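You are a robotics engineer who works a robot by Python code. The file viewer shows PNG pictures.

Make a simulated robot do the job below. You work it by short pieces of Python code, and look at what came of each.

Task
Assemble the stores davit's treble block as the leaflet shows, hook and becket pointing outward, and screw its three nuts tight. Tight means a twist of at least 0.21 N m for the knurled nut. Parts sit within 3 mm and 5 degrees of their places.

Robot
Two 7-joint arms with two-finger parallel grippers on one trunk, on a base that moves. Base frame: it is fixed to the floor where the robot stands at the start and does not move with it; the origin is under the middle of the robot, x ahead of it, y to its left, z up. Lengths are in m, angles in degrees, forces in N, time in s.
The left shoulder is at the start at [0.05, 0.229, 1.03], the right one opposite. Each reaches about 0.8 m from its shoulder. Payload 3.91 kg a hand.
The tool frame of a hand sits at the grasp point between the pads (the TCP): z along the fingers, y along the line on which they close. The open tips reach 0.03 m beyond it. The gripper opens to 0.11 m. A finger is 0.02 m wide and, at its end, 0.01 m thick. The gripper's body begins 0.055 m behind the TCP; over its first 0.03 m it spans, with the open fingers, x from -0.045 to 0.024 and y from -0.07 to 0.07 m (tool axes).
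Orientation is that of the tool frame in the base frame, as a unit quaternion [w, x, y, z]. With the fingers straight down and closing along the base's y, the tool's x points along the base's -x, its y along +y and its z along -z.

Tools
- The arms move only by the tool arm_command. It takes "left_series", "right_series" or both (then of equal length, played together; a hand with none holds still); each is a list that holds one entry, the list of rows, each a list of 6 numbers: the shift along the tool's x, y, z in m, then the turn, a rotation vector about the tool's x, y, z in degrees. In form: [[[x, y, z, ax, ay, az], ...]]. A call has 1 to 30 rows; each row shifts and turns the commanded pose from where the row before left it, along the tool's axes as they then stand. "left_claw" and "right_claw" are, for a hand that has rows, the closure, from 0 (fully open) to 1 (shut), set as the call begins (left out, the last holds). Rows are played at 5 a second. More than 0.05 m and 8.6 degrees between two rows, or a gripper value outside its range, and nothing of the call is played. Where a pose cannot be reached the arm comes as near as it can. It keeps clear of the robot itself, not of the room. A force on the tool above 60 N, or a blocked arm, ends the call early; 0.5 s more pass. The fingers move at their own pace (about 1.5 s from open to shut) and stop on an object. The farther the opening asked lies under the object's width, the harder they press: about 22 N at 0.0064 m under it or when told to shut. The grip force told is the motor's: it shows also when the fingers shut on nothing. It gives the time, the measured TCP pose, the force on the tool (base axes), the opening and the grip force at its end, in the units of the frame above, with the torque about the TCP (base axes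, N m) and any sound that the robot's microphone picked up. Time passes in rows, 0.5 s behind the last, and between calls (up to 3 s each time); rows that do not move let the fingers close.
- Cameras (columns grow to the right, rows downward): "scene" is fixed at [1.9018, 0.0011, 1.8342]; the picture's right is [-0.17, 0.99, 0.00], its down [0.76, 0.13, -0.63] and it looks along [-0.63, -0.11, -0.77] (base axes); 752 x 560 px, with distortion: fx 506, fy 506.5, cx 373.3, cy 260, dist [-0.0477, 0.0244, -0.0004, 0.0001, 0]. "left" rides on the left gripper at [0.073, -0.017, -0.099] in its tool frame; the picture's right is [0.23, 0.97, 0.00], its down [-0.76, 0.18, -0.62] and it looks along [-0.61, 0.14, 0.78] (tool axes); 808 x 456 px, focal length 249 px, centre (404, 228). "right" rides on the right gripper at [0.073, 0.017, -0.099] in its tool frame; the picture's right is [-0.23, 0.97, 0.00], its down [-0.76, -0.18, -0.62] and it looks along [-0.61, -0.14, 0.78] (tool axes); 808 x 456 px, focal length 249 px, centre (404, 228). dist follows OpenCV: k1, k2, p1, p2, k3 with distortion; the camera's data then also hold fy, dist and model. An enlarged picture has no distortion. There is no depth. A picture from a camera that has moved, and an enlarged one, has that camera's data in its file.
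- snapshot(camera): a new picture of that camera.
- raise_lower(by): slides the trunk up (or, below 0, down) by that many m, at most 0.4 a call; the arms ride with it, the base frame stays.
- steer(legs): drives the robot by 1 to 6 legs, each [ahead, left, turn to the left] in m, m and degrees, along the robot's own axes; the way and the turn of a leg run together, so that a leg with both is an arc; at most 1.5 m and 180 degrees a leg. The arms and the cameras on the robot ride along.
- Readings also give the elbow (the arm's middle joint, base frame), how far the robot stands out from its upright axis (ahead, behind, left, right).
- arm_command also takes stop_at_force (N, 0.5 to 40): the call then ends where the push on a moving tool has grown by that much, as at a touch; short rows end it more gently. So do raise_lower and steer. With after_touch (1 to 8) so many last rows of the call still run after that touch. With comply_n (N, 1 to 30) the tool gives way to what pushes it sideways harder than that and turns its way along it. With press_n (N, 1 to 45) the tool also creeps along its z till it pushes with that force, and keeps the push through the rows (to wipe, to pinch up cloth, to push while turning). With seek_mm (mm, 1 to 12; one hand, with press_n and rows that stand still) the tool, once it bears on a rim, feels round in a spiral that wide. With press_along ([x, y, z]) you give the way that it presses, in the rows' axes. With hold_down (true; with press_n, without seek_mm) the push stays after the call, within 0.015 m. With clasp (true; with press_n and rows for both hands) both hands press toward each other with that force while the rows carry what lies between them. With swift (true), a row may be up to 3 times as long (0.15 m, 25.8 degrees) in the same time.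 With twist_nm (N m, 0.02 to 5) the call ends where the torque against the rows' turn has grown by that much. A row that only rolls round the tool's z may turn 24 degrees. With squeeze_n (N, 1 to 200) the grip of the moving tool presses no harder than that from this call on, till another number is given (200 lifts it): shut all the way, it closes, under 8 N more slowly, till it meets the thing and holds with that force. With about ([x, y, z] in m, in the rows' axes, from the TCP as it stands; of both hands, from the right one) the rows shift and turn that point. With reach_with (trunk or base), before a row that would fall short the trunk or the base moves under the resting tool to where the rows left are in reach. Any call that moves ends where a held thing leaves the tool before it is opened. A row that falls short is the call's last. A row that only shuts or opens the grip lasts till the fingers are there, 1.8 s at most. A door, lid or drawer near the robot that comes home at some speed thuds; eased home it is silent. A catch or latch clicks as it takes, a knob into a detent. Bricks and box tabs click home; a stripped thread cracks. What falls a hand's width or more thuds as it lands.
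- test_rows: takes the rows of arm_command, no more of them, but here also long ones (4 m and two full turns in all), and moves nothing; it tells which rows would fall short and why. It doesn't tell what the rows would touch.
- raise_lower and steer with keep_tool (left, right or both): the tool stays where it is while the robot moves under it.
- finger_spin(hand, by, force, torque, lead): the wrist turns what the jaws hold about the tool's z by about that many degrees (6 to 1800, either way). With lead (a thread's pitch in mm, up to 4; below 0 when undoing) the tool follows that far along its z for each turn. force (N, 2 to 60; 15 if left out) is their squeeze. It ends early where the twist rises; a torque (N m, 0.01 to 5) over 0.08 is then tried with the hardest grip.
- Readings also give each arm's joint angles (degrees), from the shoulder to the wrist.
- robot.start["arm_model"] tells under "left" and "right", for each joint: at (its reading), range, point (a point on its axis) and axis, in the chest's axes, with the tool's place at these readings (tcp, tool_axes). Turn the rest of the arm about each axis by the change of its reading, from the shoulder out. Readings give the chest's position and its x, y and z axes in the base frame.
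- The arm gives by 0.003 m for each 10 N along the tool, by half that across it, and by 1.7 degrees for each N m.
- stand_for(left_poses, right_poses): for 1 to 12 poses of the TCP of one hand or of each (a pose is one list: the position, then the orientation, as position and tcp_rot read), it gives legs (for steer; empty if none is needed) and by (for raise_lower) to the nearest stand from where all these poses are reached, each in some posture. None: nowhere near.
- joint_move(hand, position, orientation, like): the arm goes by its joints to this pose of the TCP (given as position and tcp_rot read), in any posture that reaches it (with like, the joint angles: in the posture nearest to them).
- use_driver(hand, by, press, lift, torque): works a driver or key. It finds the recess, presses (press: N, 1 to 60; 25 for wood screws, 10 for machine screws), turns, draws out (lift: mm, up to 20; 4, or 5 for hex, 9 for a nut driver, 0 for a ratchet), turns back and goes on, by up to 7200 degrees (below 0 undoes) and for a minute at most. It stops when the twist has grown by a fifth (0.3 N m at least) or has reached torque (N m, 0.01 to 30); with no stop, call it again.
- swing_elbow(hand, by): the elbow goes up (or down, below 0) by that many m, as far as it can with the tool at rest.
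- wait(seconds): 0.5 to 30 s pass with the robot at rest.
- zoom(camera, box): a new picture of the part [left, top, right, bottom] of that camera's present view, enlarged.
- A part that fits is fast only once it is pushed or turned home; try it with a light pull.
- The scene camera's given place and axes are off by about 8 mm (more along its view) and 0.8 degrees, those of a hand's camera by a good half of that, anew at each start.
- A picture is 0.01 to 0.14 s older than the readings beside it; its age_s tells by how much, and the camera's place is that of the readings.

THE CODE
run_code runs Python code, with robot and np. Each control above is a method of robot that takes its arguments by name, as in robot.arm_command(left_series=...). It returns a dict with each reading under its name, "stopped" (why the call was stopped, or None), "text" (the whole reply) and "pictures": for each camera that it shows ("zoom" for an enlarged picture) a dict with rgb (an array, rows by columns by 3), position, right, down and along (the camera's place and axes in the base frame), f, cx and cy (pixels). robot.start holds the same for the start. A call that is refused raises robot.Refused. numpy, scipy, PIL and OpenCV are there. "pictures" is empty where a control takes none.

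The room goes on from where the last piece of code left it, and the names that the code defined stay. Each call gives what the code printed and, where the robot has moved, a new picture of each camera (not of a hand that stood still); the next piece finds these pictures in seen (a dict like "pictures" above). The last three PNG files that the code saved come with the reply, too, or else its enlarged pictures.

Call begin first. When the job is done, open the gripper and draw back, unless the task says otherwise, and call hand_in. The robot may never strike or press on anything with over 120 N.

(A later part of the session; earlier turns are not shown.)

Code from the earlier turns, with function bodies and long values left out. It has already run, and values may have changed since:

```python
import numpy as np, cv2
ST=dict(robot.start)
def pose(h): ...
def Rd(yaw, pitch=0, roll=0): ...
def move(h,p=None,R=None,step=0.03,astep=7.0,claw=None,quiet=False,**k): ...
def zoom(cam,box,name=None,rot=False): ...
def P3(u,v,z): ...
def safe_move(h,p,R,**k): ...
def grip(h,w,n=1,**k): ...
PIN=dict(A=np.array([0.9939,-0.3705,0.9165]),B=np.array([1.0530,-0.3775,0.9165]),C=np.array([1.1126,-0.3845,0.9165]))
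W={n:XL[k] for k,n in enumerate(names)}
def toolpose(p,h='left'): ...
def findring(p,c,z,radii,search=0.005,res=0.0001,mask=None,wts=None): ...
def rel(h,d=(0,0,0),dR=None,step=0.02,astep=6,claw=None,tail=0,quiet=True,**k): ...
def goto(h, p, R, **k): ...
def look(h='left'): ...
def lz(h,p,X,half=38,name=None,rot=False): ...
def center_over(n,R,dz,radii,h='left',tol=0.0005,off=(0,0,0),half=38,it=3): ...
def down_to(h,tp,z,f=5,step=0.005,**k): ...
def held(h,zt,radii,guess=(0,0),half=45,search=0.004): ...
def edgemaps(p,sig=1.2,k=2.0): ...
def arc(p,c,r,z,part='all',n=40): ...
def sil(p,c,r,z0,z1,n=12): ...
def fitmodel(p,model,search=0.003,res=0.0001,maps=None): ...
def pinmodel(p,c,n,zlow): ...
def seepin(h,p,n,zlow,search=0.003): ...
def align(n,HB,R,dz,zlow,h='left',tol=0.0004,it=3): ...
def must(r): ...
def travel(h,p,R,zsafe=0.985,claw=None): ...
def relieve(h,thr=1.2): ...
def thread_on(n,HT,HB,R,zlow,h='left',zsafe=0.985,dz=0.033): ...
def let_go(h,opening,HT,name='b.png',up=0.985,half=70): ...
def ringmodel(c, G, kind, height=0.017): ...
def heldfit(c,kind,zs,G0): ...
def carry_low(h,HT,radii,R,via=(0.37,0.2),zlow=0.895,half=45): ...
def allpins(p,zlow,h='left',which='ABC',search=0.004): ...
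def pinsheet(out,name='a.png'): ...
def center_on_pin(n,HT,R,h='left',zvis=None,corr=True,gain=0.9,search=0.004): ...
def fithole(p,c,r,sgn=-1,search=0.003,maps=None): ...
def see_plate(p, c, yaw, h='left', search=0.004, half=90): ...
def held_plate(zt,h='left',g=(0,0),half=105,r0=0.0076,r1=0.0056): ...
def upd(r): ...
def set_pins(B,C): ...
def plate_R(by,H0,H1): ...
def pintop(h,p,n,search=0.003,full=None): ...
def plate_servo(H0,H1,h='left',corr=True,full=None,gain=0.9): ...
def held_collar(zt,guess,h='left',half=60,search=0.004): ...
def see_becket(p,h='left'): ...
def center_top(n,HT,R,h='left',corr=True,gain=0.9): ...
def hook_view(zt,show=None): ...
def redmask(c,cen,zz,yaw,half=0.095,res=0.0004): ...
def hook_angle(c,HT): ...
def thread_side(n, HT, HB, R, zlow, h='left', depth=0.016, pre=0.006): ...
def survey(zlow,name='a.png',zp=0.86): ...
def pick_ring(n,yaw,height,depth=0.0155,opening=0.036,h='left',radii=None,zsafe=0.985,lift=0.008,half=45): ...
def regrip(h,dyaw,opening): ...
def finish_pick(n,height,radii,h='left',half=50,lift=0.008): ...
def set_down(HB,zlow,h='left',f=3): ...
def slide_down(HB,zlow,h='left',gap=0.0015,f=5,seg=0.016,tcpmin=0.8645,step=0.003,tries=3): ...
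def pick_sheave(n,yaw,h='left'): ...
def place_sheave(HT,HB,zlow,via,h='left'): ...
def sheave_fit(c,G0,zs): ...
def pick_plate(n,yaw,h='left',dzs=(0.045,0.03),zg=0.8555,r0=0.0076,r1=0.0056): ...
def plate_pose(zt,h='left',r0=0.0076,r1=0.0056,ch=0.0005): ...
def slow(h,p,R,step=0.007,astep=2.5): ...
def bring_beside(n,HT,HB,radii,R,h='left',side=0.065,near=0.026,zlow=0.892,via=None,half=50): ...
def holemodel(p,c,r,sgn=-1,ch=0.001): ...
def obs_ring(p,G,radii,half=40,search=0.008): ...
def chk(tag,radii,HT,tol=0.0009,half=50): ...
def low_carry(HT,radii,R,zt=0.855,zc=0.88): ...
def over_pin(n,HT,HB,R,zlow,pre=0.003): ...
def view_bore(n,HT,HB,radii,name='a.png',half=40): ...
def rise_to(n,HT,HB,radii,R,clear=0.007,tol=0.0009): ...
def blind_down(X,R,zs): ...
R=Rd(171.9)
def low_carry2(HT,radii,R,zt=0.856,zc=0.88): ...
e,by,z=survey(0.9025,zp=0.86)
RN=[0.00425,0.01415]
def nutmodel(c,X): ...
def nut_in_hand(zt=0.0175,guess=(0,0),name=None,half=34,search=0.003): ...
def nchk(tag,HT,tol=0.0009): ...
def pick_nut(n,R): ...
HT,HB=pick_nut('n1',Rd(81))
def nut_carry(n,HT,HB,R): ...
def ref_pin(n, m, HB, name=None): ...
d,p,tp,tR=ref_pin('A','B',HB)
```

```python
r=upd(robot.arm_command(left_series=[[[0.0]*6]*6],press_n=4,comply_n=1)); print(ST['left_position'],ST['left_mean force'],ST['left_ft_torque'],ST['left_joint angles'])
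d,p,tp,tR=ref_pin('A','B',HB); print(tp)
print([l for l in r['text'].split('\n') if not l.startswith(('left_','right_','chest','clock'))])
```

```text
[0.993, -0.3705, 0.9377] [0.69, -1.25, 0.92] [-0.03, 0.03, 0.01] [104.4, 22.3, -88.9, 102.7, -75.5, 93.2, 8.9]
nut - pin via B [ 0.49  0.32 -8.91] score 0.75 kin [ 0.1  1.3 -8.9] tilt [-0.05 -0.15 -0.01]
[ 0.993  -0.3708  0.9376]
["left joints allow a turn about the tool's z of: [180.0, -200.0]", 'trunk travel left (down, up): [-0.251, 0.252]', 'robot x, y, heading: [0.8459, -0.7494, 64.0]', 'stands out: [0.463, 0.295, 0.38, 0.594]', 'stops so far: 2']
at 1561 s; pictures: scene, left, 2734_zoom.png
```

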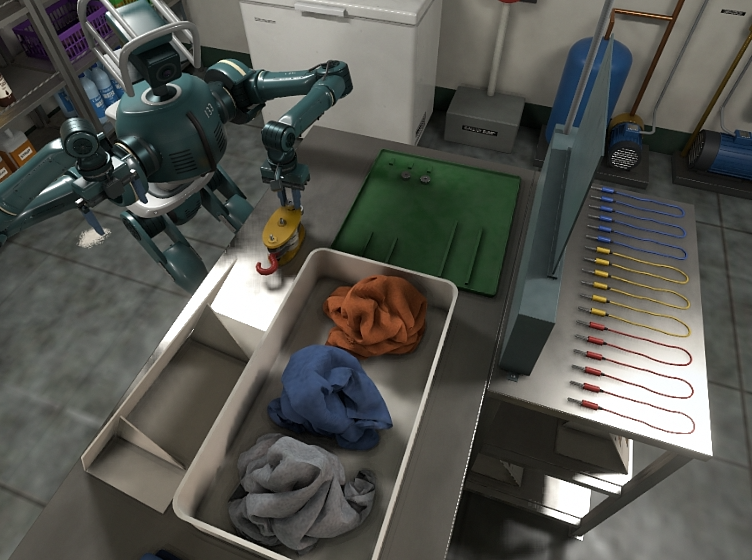

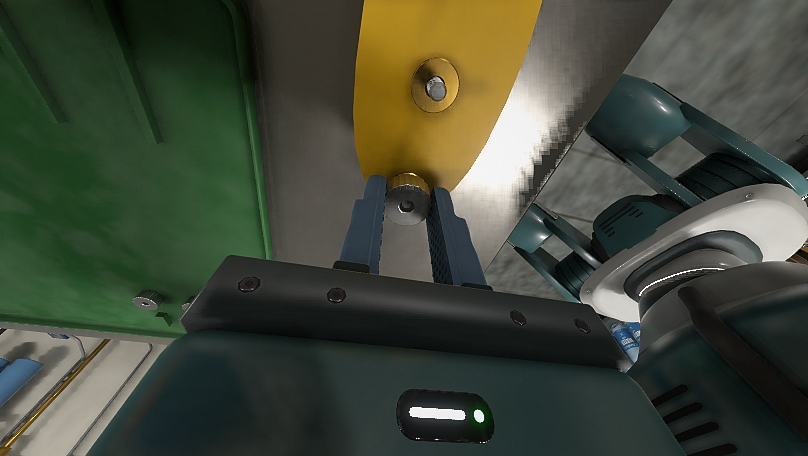

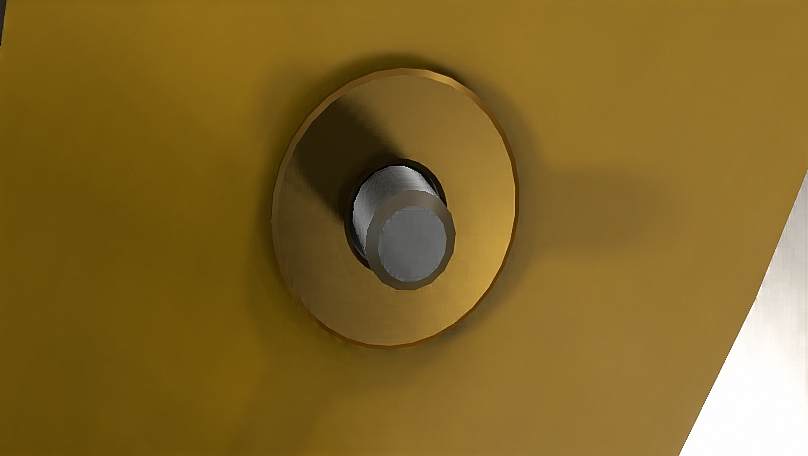

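```python
for i in range(3):
    r=upd(robot.arm_command(left_series=[[[0.0]*6]*5],press_n=4,comply_n=1)); print(ST['left_position'],ST['left_mean force'],ST['left_wrist_force'],ST['left_ft_torque'])
    if ST['left_mean force'][2]>3: break
d,p,tp,tR=ref_pin('A','B',HB); print(tp)
nut_in_hand(name='a.png')
zoom('scene',[275,200,315,240],'b.png')
```

```text
[0.993, -0.3705, 0.9377] [0.24, -0.22, 3.89] [0.2, 0.1, 4.8] [-0.04, 0.0, 0.02]
nut - pin via B [ 0.5   0.33 -8.92] score 0.74 kin [ 0.1  1.3 -8.9] tilt [-0.04 -0.15 -0.01]
[ 0.993  -0.3708  0.9376]
nut in hand [ 0.1 -0.1 17.5] score 0.56 w 0.0272
at 1563 s; pictures: scene, a.png, b.png
```

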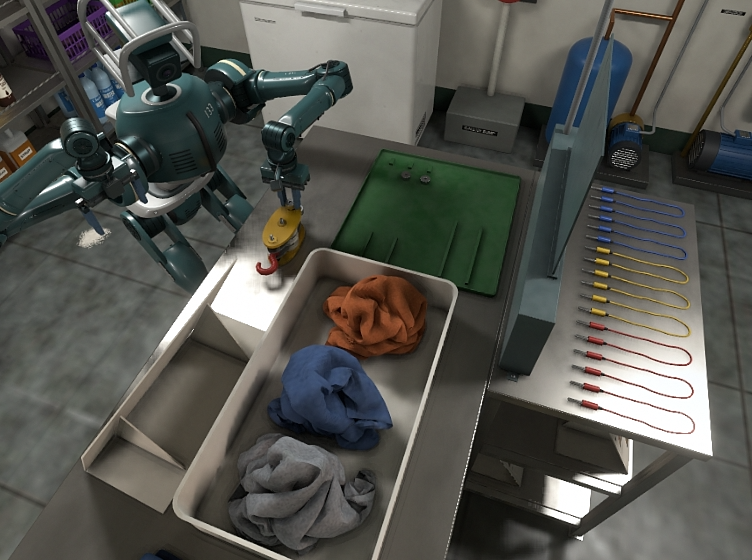

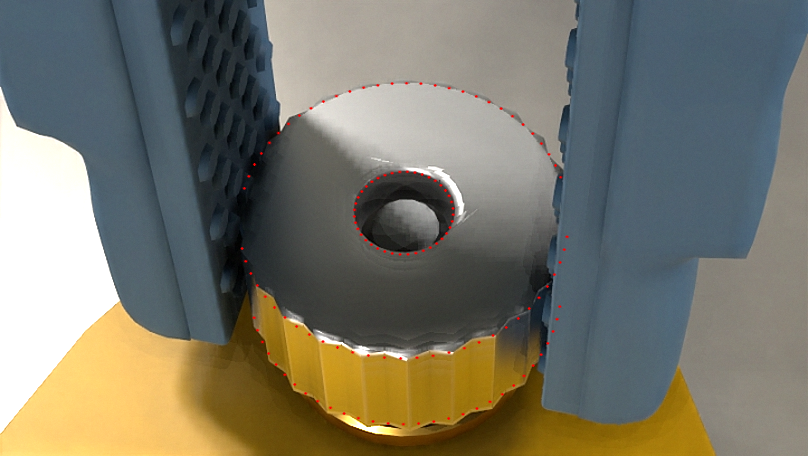

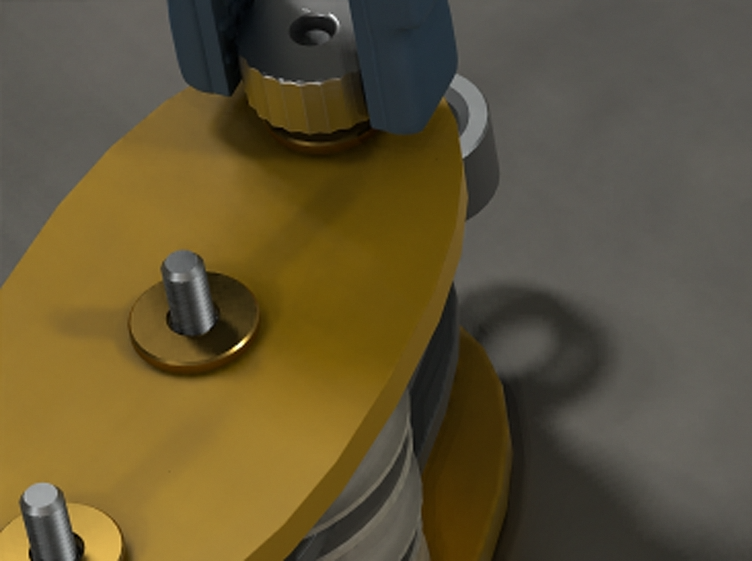

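```python
r=upd(robot.arm_command(left_series=[[[0,0,0,0,0,16.0]]*10+[[0.0]*6]*2],press_n=4,twist_nm=0.15)); print(r['stopped'],ST['left_position'],ST['left_mean force'],ST['left_ft_torque'],ST['left_joint angles'],ST['left_grip_width'])
print([l for l in r['text'].split('\n') if not l.startswith(('left_','right_','chest','clock'))])
p,tp,tR=look('left'); print(tp)
nut_in_hand(name='a.png')
zoom('scene',[275,200,315,240],'b.png')
```

```text
None [0.9939, -0.3707, 0.9376] [0.05, 0.05, 3.87] [0.01, -0.02, 0.01] [95.0, 21.1, -78.1, 102.5, -82.2, 102.3, -149.9] 0.0272
["left joints allow a turn about the tool's z of: [20.0, -360.0]", 'trunk travel left (down, up): [-0.251, 0.252]', 'robot x, y, heading: [0.8459, -0.7494, 64.0]', 'stands out: [0.46, 0.295, 0.381, 0.594]', 'stops so far: 2']
[ 0.9933 -0.3708  0.9371]
nut in hand [-0.  -0.3 17.5] score 0.57 w 0.0272
at 1567 s; pictures: scene, left, a.png, b.png
```

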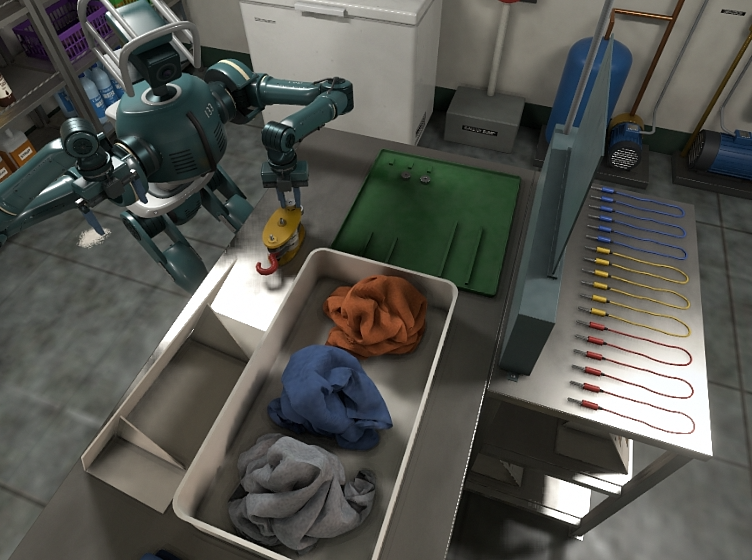

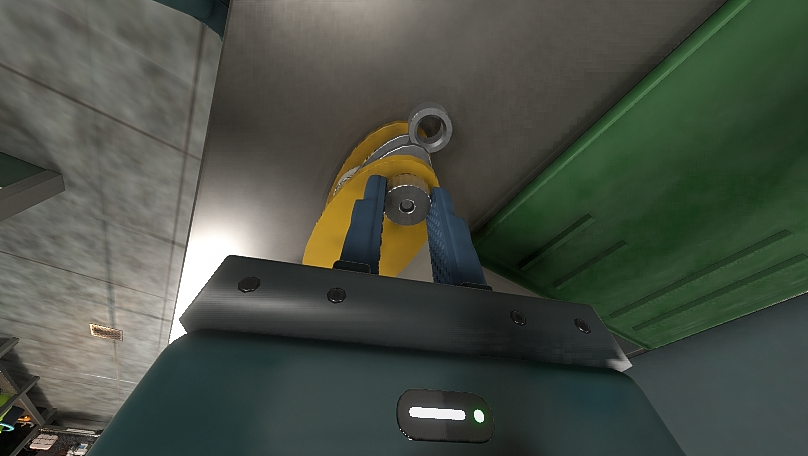

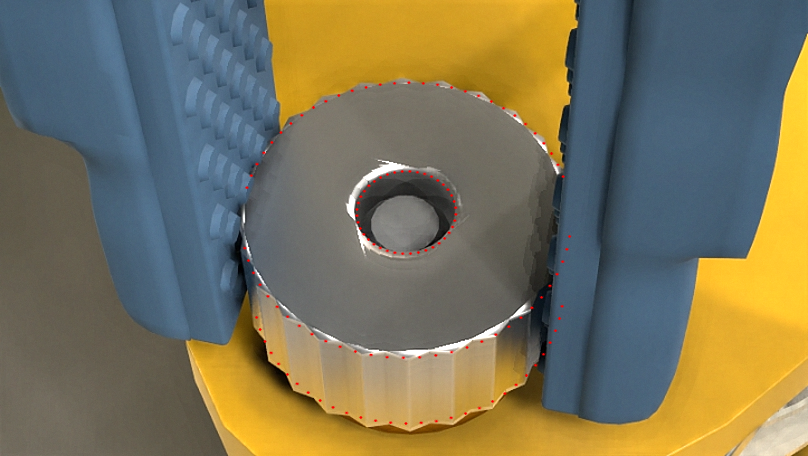

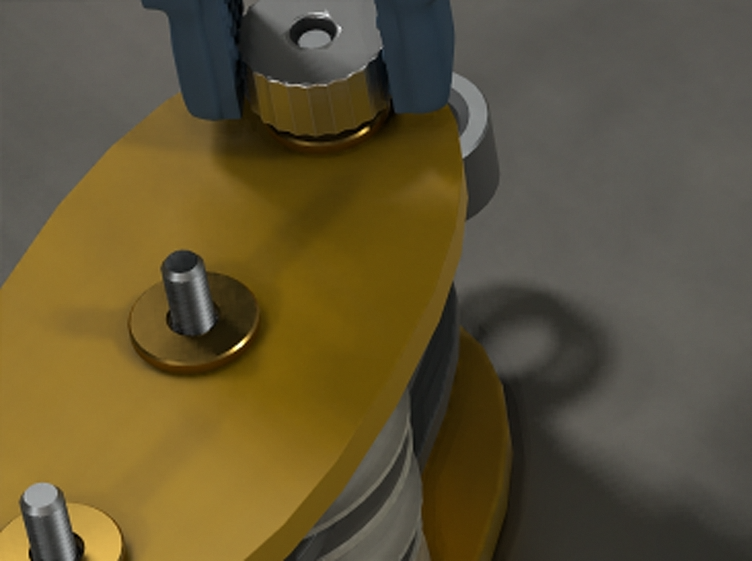

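```python
def rest(r): return [l for l in r['text'].split('\n') if not l.startswith(('left_','right_','chest','clock','trunk','robot x','stands'))]
rel('left',(0,0,0.001))
grip('left',0.038,n=1)
must(upd(robot.arm_command(left_series=[[[0,0,0,0,0,-20.0]]*8])))
H=nut_in_hand(); print(pose('left')[0],ST['left_joint angles'])
r=upd(robot.finger_spin(hand='left',by=720,force=15,lead=1.25)); print(r['stopped'],rest(r),ST['left_position'],ST['left_joint angles'],ST['left_grip_width'],ST['clock'])
H=nut_in_hand(name='a.png')
zoom('scene',[275,200,315,240],'b.png')
```

```text
left grip 0.0379 force 0.1 None
nut in hand [ 1.  -0.4 17.5] score 0.64 w 0.0379
[ 0.9931 -0.3706  0.9365] [103.6, 22.6, -88.4, 103.1, -76.0, 93.4, 9.0]
None ['stops so far: 2', 'fingers rolled: 720.0', 'strokes: 6'] [0.9933, -0.371, 0.9332] [92.8, 20.9, -76.5, 102.8, -83.9, 103.5, 10.2] 0.0442 1616.4
nut in hand [-0.8  0.1 17.5] score 0.59 w 0.0442
at 1617 s; pictures: scene, left, a.png, b.png
```

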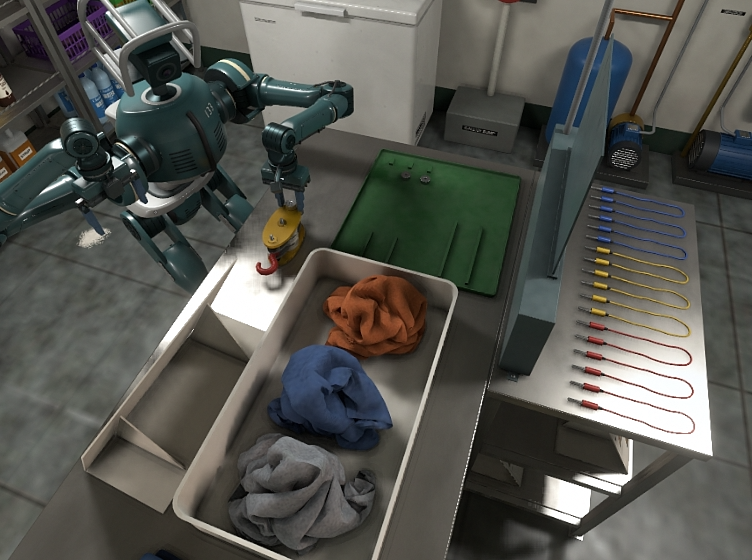

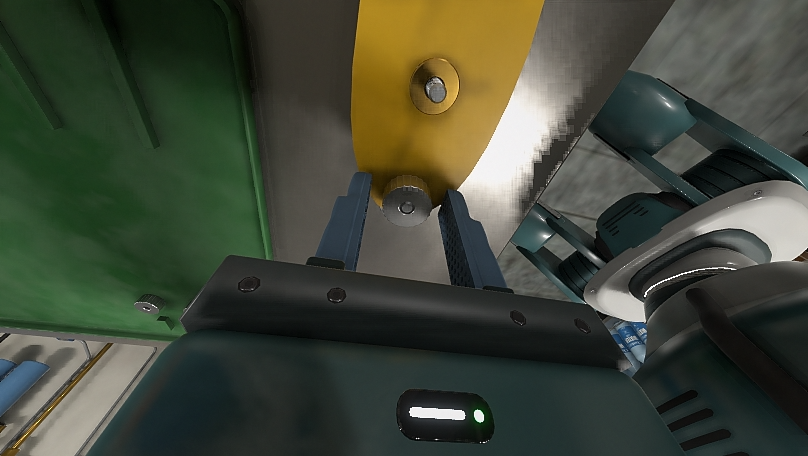

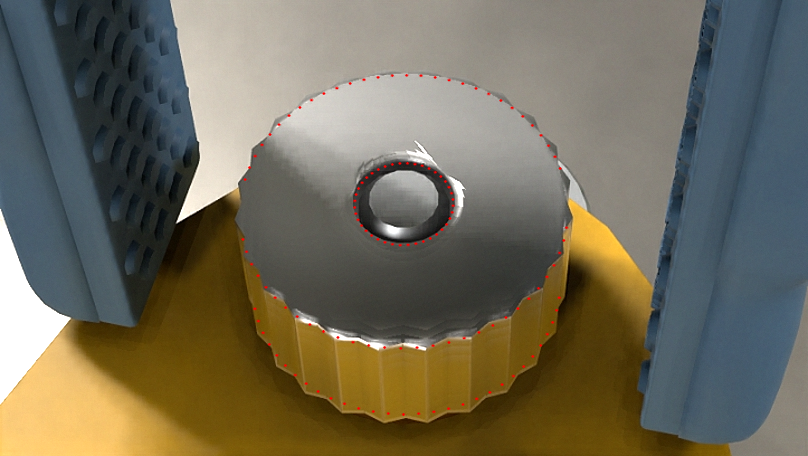

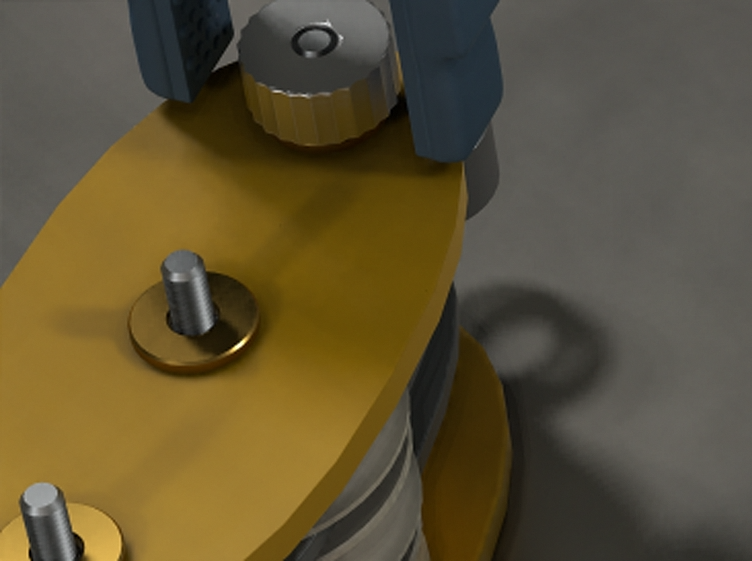

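```python
rel('left',(0,0,0.0015))
r=upd(robot.finger_spin(hand='left',by=900,force=15,lead=1.25)); print(r['stopped'],rest(r),ST['left_position'],ST['left_joint angles'],ST['left_grip_width'],ST['clock'])
H=nut_in_hand(0.0185,name='a.png')
zoom('scene',[275,200,315,240],'b.png')
```

```text
it turns too hard, or the strokes slip, at about 0.20 N m ['stops so far: 2', 'fingers rolled: 626.0', 'strokes: 7', 'stopped: it turns too hard, or the strokes slip, at about 0.20 N m'] [0.9949, -0.3715, 0.9318] [91.2, 21.0, -75.3, 103.4, -85.3, 104.0, 23.2] 0.044 1669.1
nut in hand [-0.2  0.2 18.5] score 0.58 w 0.044
at 1670 s; pictures: scene, left, a.png, b.png
```

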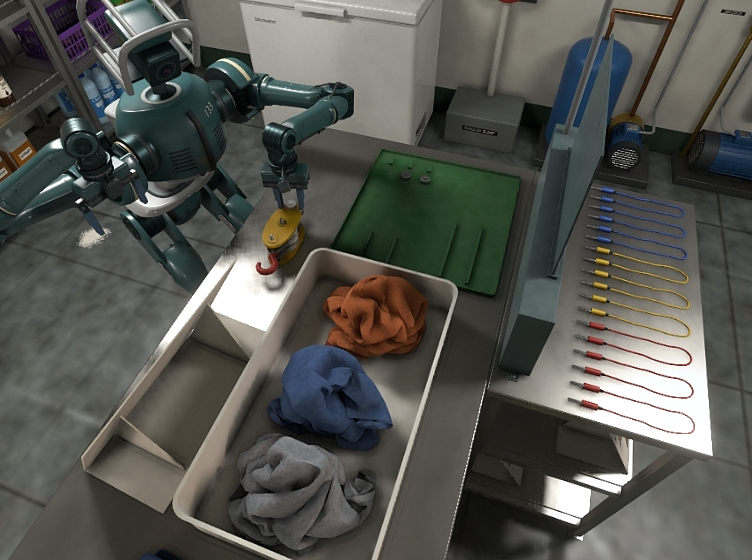

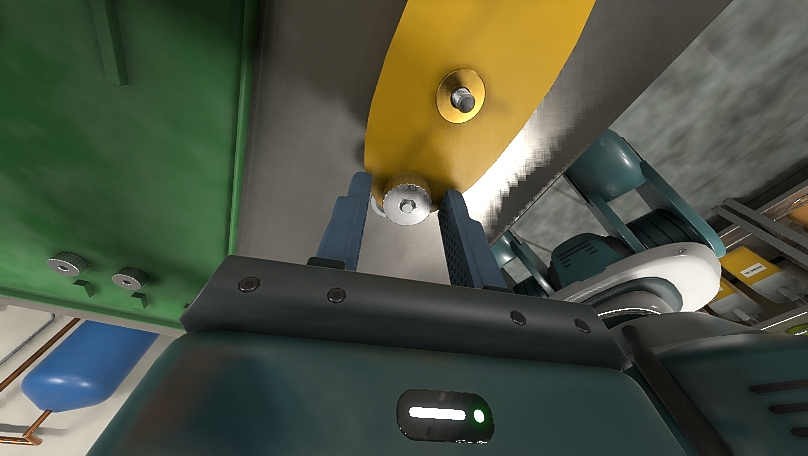

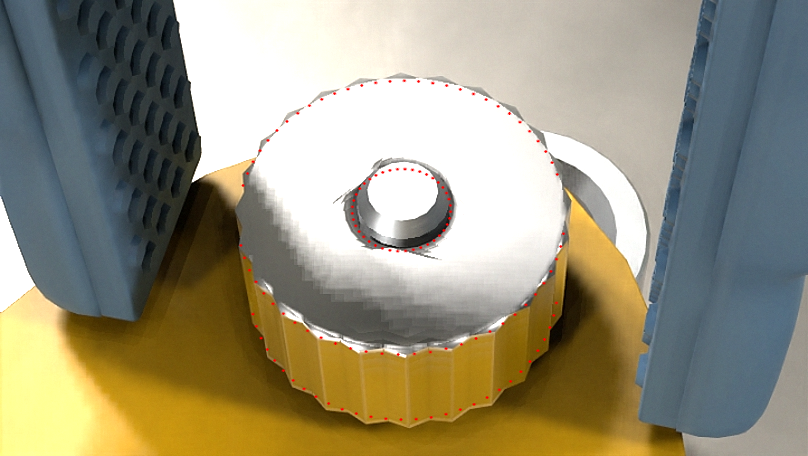

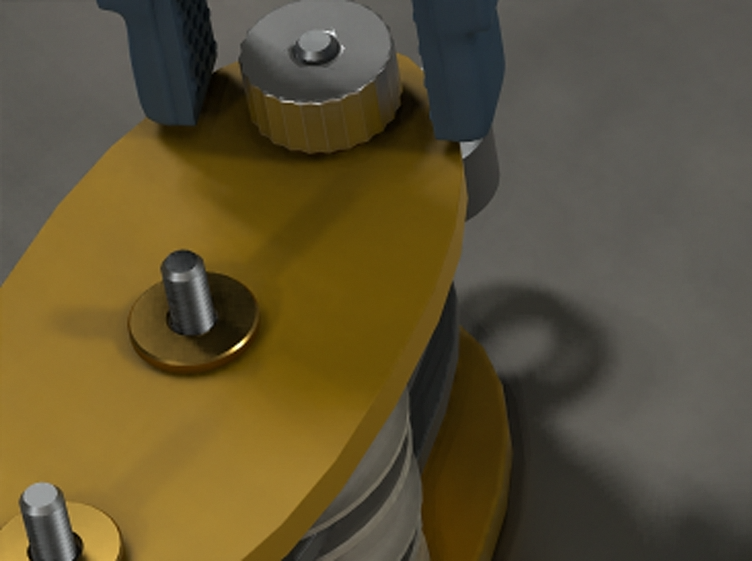

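```python
must(rel('left',(0,0,0.03),step=0.01,stop_at_force=6))
must(safe_move('left',P3(0.30,0.30,0.95),Rd(171),quiet=True))
def pick_nut2(n,yaw):
    R=Rd(yaw)
    must(safe_move('left',W[n]+[0,0,0.055],R,claw=1-0.04/0.11,quiet=True))
    z,tp=center_over(n,R,0.042,RN,tol=0.0008,it=2,half=34)
    must(rel('left',(0,0,0.858-tp[2]),step=0.004,stop_at_force=3))
    z,tp=center_over(n,R,0.858-W[n][2],RN,tol=0.0004,it=1,half=34)
    r=rel('left',(0,0,-0.007),step=0.001,stop_at_force=2.5,quiet=False)
    for k,dy in enumerate((0,-7,-7,21,7)):
        if dy:
            grip('left',0.038,n=1); rel('left',(0,0,0),Rotation.from_euler('z',dy,degrees=True),astep=4); yaw+=dy
        for i in range(3):
            H=nut_in_hand()
            if abs(H[0])<0.00055 and abs(H[1])<0.001: break
            d=pose('left')[1].apply([H[0],H[1],0])*0.7; rel('left',(d[0],d[1],0))
        grip('left',0.0,n=6); print('yaw',yaw,'width',ST['left_grip_width'])
        if ST['left_grip_width']<0.02745: break
    must(rel('left',(0,0,0.004),step=0.003))
    HT=nut_in_hand(name='a.png'); return HT,HT+[0,0,0.0125],yaw
HT,HB,yaw=pick_nut2('n2',165)
```

```text
n2 [743.6956 -94.5829 836.2779] score 0.67 d [-1.9  2.2 -9.4] ang 0.39
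n2 [744.0956 -94.8829 836.2779] score 0.68 d [-0.4 -0.7 -2.3] ang 0.21
n2 [744.6956 -94.1829 836.2779] score 0.74 d [ 2.5 -0.  -0.7] ang 0.20
left at [0.7447, -0.0933, 0.8542] F [0.8, -1.1, 0.7] None w 0.0401 stop: stopped in row 6 (left hand): the force on the tool changed by as much as was asked; the commanded pose now lies on the row's line, as far along as the tool got
nut in hand [-0.4  0.5 17.5] score 0.59 w 0.0401
left grip 0.0282 force 22.1 None
yaw 165 width 0.0282
left grip 0.0379 force 0.2 None
Traceback (most recent call last):
  File "code185", line 21, in <module>
    HT,HB,yaw=pick_nut2('n2',165)
              ~~~~~~~~~^^^^^^^^^^
  File "code185", line 12, in pick_nut2
    grip('left',0.038,n=1); rel('left',(0,0,0),Rotation.from_euler('z',dy,degrees=True),astep=4); yaw+=dy
                                               ^^^^^^^^
NameError: name 'Rotation' is not defined
at 1684 s; pictures: scene, left, 2783_zoom.png, 2788_zoom.png, 2793_zoom.png
```

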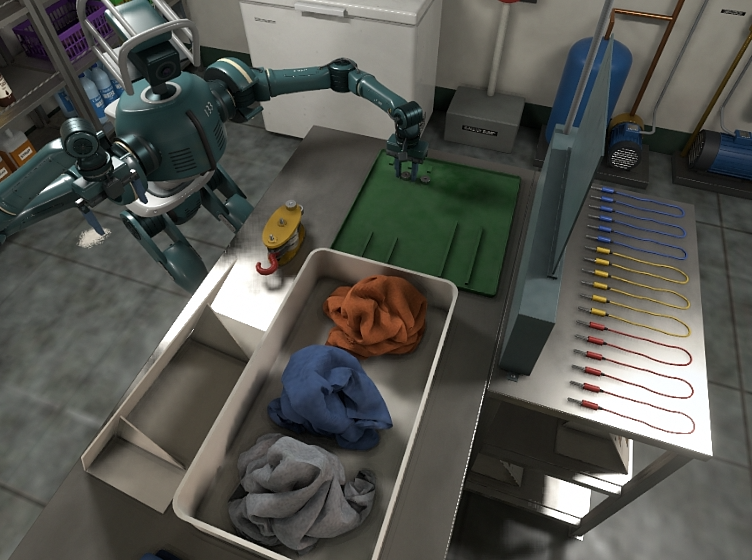

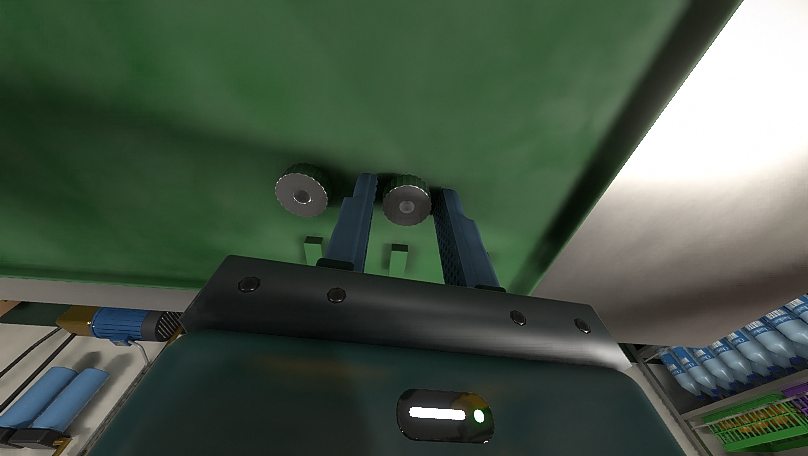

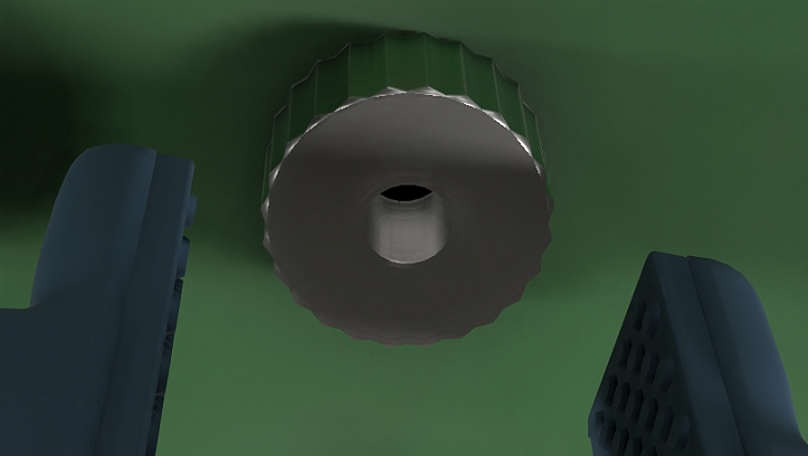

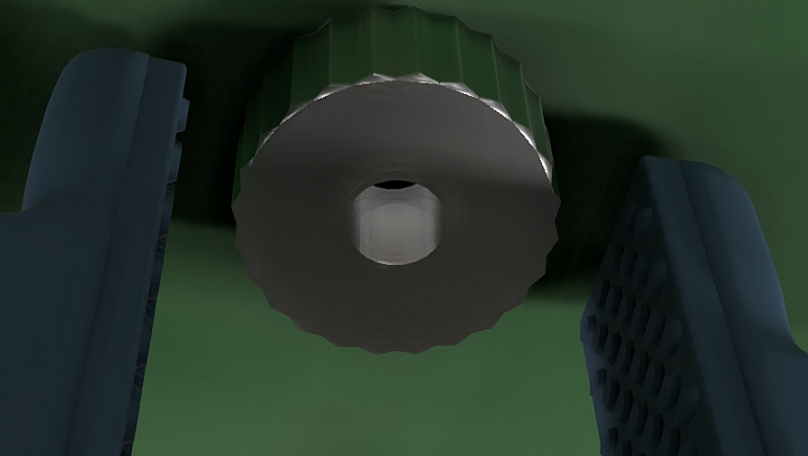

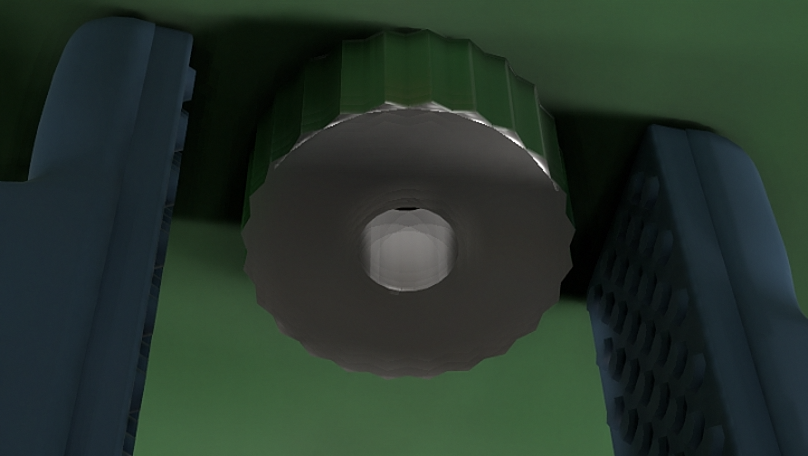

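```python
from scipy.spatial.transform import Rotation
def steady_grip(yaw,dys):
    for dy in dys:
        if dy:
            if ST['left_grip_width']<0.035: grip('left',0.038,n=1)
            rel('left',(0,0,0),Rotation.from_euler('z',dy,degrees=True),astep=4); yaw+=dy
        for i in range(3):
            H=nut_in_hand()
            if abs(H[0])<0.00055 and abs(H[1])<0.001: break
            d=pose('left')[1].apply([H[0],H[1],0])*0.7; rel('left',(d[0],d[1],0))
        grip('left',0.0,n=6); print('yaw',yaw,'width',ST['left_grip_width'])
        if ST['left_grip_width']<0.02745: break
    must(rel('left',(0,0,0.004),step=0.003))
    HT=nut_in_hand(name='a.png'); return HT,HT+[0,0,0.0125],yaw
HT,HB,yaw=steady_grip(165,(12,6,-26,-7))
```

```text
nut in hand [ 0.5 -0.7 17.5] score 0.55 w 0.0379
left grip 0.0282 force 22.2 None
yaw 177 width 0.0282
left grip 0.038 force 0.0 None
nut in hand [-0.1  0.9 17.5] score 0.53 w 0.038
left grip 0.027 force 22.0 None
yaw 183 width 0.027
nut in hand [ 0.4 -0.4 17.5] score 0.49 w 0.027
at 1692 s; pictures: scene, left, a.png
```

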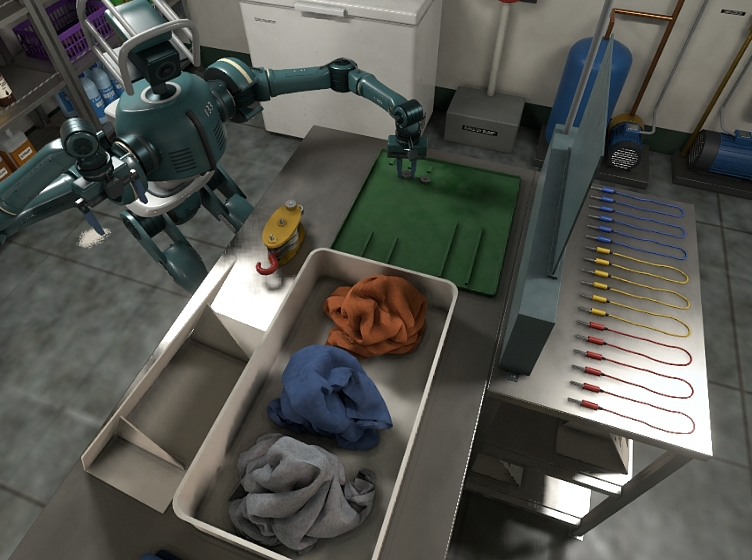

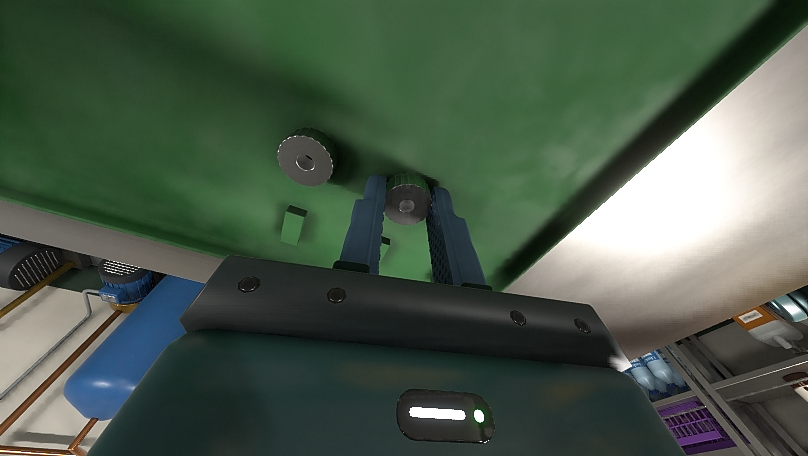

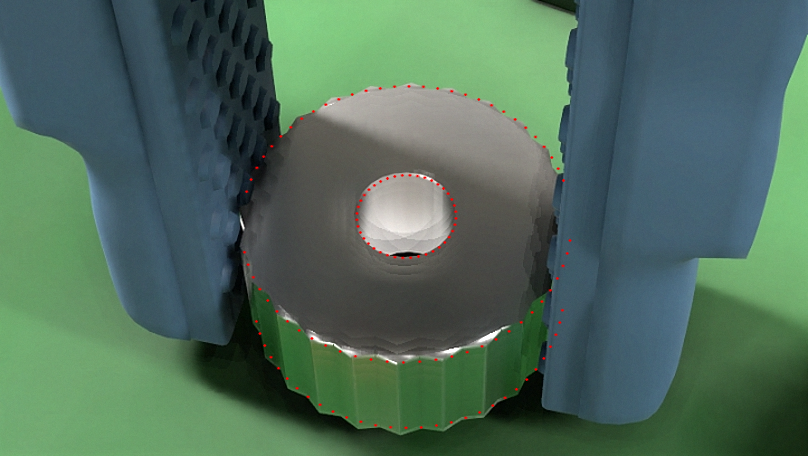

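```python
def tray_out(HT):
    slow('left',P3(0.225,0.305,0.860),R,step=0.008,astep=3); nchk('tray',HT)
    slow('left',P3(0.235,0.295,0.876),R,step=0.007)
    slow('left',P3(0.265,0.232,0.876),R,step=0.008)
    slow('left',P3(0.28,0.21,0.856),R,step=0.007); nchk('rim',HT)
tray_out(HT)
nut_carry('B',HT,HB,R)
over_pin('B',HT,HB,R,0.9025,pre=0.003)
d,p,tp,tR=ref_pin('B','C',HB)
z=lz('left',p,PIN['B']-[0,0,0.002],45,'a.png',True)
```

```text
nut in hand [ 1.6 -1.2 17.5] score 0.33 w 0.027
    tray
nut in hand [ 1.  -1.3 17.5] score 0.34 w 0.027
Traceback (most recent call last):
  File "code187", line 6, in <module>
    tray_out(HT)
    ~~~~~~~~^^^^
  File "code187", line 2, in tray_out
    slow('left',P3(0.225,0.305,0.860),R,step=0.008,astep=3); nchk('tray',HT)
                                                             ~~~~^^^^^^^^^^^
  File "code175", line 4, in nchk
    nut_in_hand(HT[2],HT[:2],'a.png',search=0.005); raise Exception('moved in the fingers')
                                                    ^^^^^^^^^^^^^^^^^^^^^^^^^^^^^^^^^^^^^^^
Exception: moved in the fingers
at 1696 s; pictures: scene, left, a.png
```

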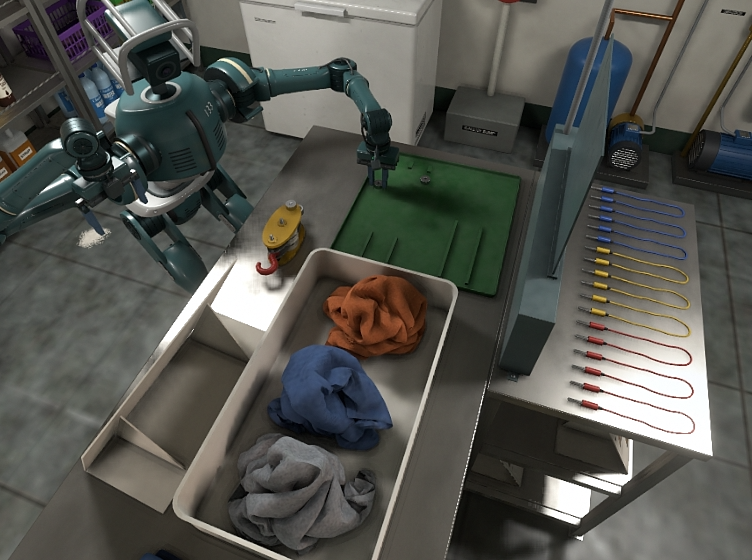

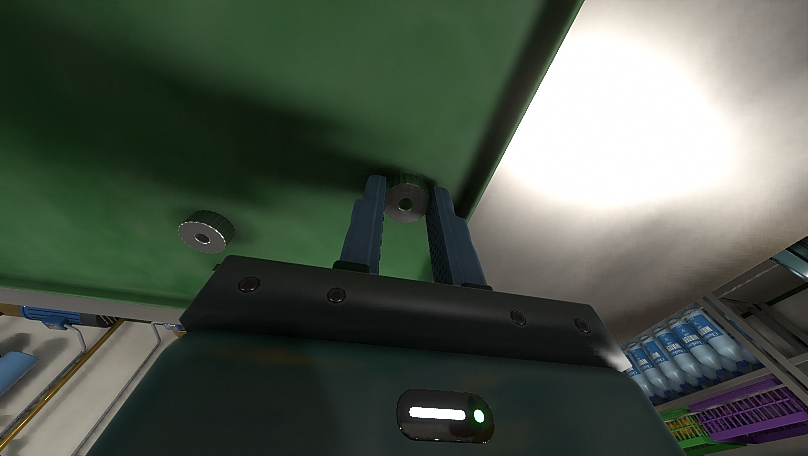

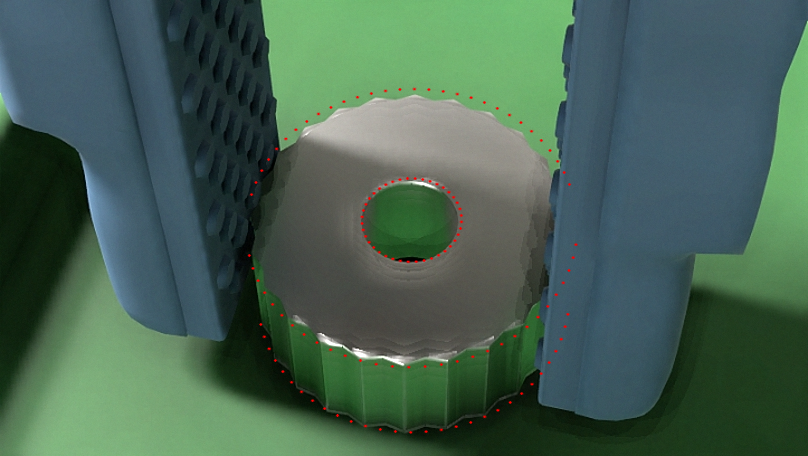

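```python
r=rel('left',(0,0,-0.005),step=0.001,stop_at_force=2,quiet=False)
grip('left',0.038,n=1)
r=rel('left',(0,0,-0.008),step=0.001,stop_at_force=2.5,quiet=False)
H=nut_in_hand(search=0.005)
d=pose('left')[1].apply([H[0],H[1],0]); rel('left',(d[0],d[1],0))
HT,HB,yaw=steady_grip(171.9,(0,6,6,-18,-6))
```

```text
left at [0.7956, -0.1691, 0.862] F [-0.2, -1.0, -0.4] None w 0.027 stop: stopped in row 3 (left hand): the force on the tool changed by as much as was asked; the commanded pose now lies on the row's line, as far along as the tool got
left grip 0.0382 force 0.1 None
left at [0.7957, -0.1726, 0.855] F [-0.1, -0.3, 0.5] None w 0.0381 stop: stopped in row 9 (left hand): the force on the tool changed by as much as was asked; the commanded pose now lies on the row's line, as far along as the tool got
nut in hand [-3.  -1.8 17.5] score 0.58 w 0.0381
nut in hand [ 0.5  0.9 17.5] score 0.59 w 0.038
left grip 0.0269 force 21.9 None
yaw 171.9 width 0.0269
nut in hand [ 0.3 -0.2 17.5] score 0.52 w 0.0269
at 1704 s; pictures: scene, a.png
```

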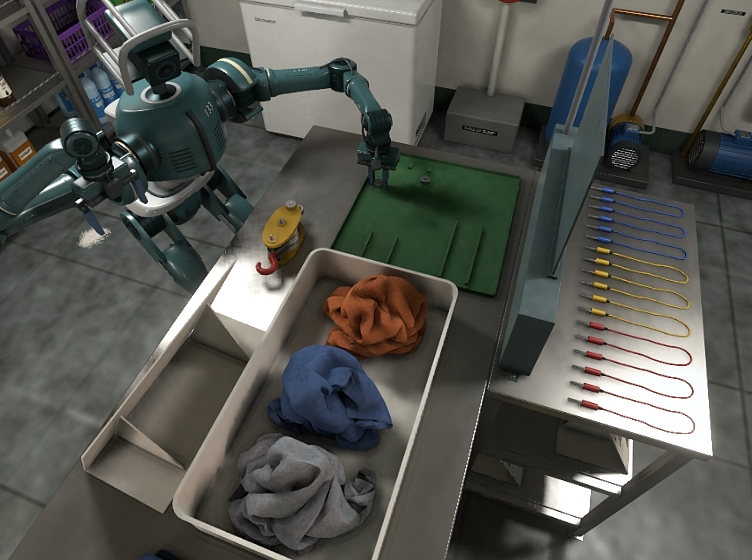

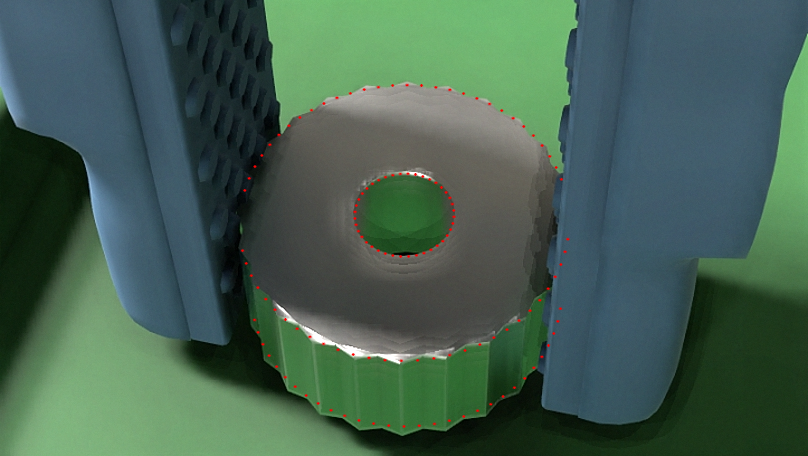

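```python
slow('left',P3(0.235,0.295,0.876),R,step=0.007)
slow('left',P3(0.265,0.232,0.876),R,step=0.008)
slow('left',P3(0.28,0.21,0.856),R,step=0.007); nchk('rim',HT)
nut_carry('B',HT,HB,R)
over_pin('B',HT,HB,R,0.9025,pre=0.003)
d,p,tp,tR=ref_pin('B','C',HB)
z=lz('left',p,PIN['B']-[0,0,0.002],45,'a.png',True)
```

```text
nut in hand [ 0.4 -0.1 17.5] score 0.40 w 0.0269
    rim
nut in hand [ 0.2 -0.2 17.5] score 0.43 w 0.0269
    table
nut in hand [ 0.3 -0.3 17.5] score 0.39 w 0.0269
    7 cm
nut in hand [ 0.6  0.1 17.5] score 0.42 w 0.0269
    up
nut in hand [ 0.6  0.  17.5] score 0.46 w 0.0269
    near
B [ 0.1 -0.1  0. ] score 0.61
B [ 0.  -0.1  0. ] score 0.62
cross [27.6 -4.7 -4.3]
nut - pin via C [-0.61  0.39  3.66] score 0.54 kin [-0.6  0.3  3.7] tilt [0.13 0.07 0.02]
at 1729 s; pictures: scene, left, a.png
```

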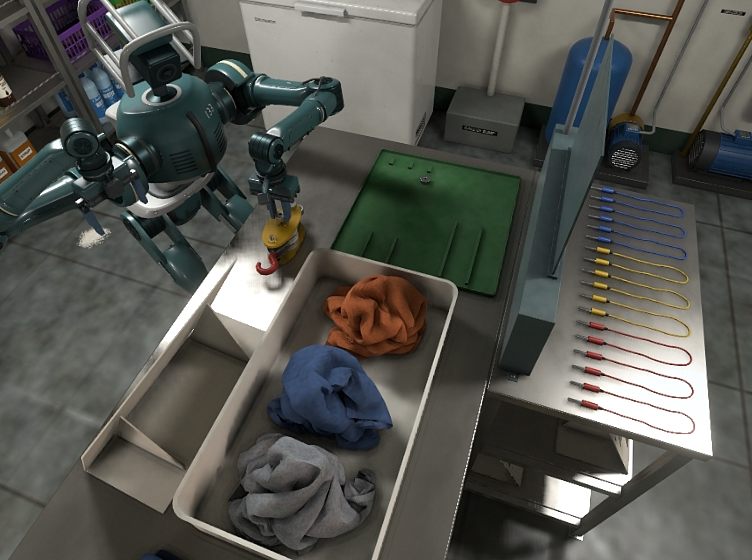

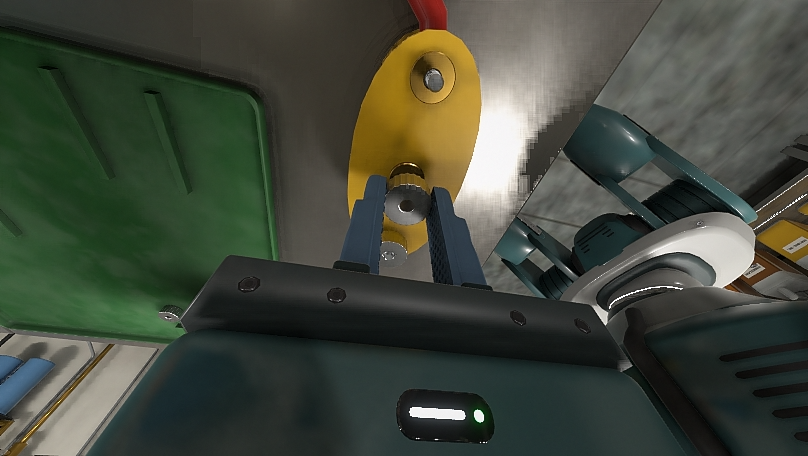

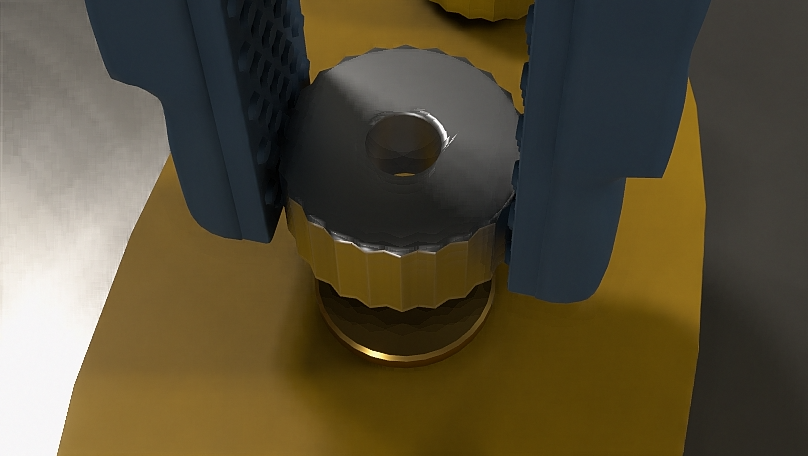

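```python
def seat_nut(n,m,HB):
    for i in range(6):
        r=upd(robot.arm_command(left_series=[[[0.0]*6]*5],press_n=4,comply_n=1)); print(ST['left_position'],ST['left_mean force'],ST['left_ft_torque'])
        if ST['left_mean force'][2]>3: break
    p,tp,tR=look('left'); print('underside',(tp+tR.apply(HB))[2]); return tp
r=rel('left',(0.001,-0.0001,-0.0075),step=0.001,stop_at_force=3,quiet=False)
d,p,tp,tR=ref_pin('B','C',HB)
tp=seat_nut('B','C',HB)
d,p,tp,tR=ref_pin('B','C',HB)
nut_in_hand(name='a.png')
```

```text
left at [1.0521, -0.3797, 0.942] F [-0.3, 0.0, -0.3] None w 0.0269 stop: None
nut - pin via C [ 1.04  0.17 -3.48] score 0.60 kin [ 0.8 -0.1 -3.5] tilt [ 0.11  0.12 -0.09]
[1.0515, -0.3791, 0.9405] [-0.17, 0.36, 1.34] [0.02, 0.11, 0.01]
[1.0515, -0.3792, 0.9405] [-0.2, 1.16, 3.56] [0.02, 0.1, 0.03]
underside 0.9092169907498706
nut - pin via C [ 0.62  0.45 -7.28] score 0.58 kin [ 0.4  0.4 -7.3] tilt [ 0.25  0.07 -0.02]
nut in hand [ 0.5 -0.1 17.5] score 0.56 w 0.0269
at 1736 s; pictures: scene, left, a.png
```

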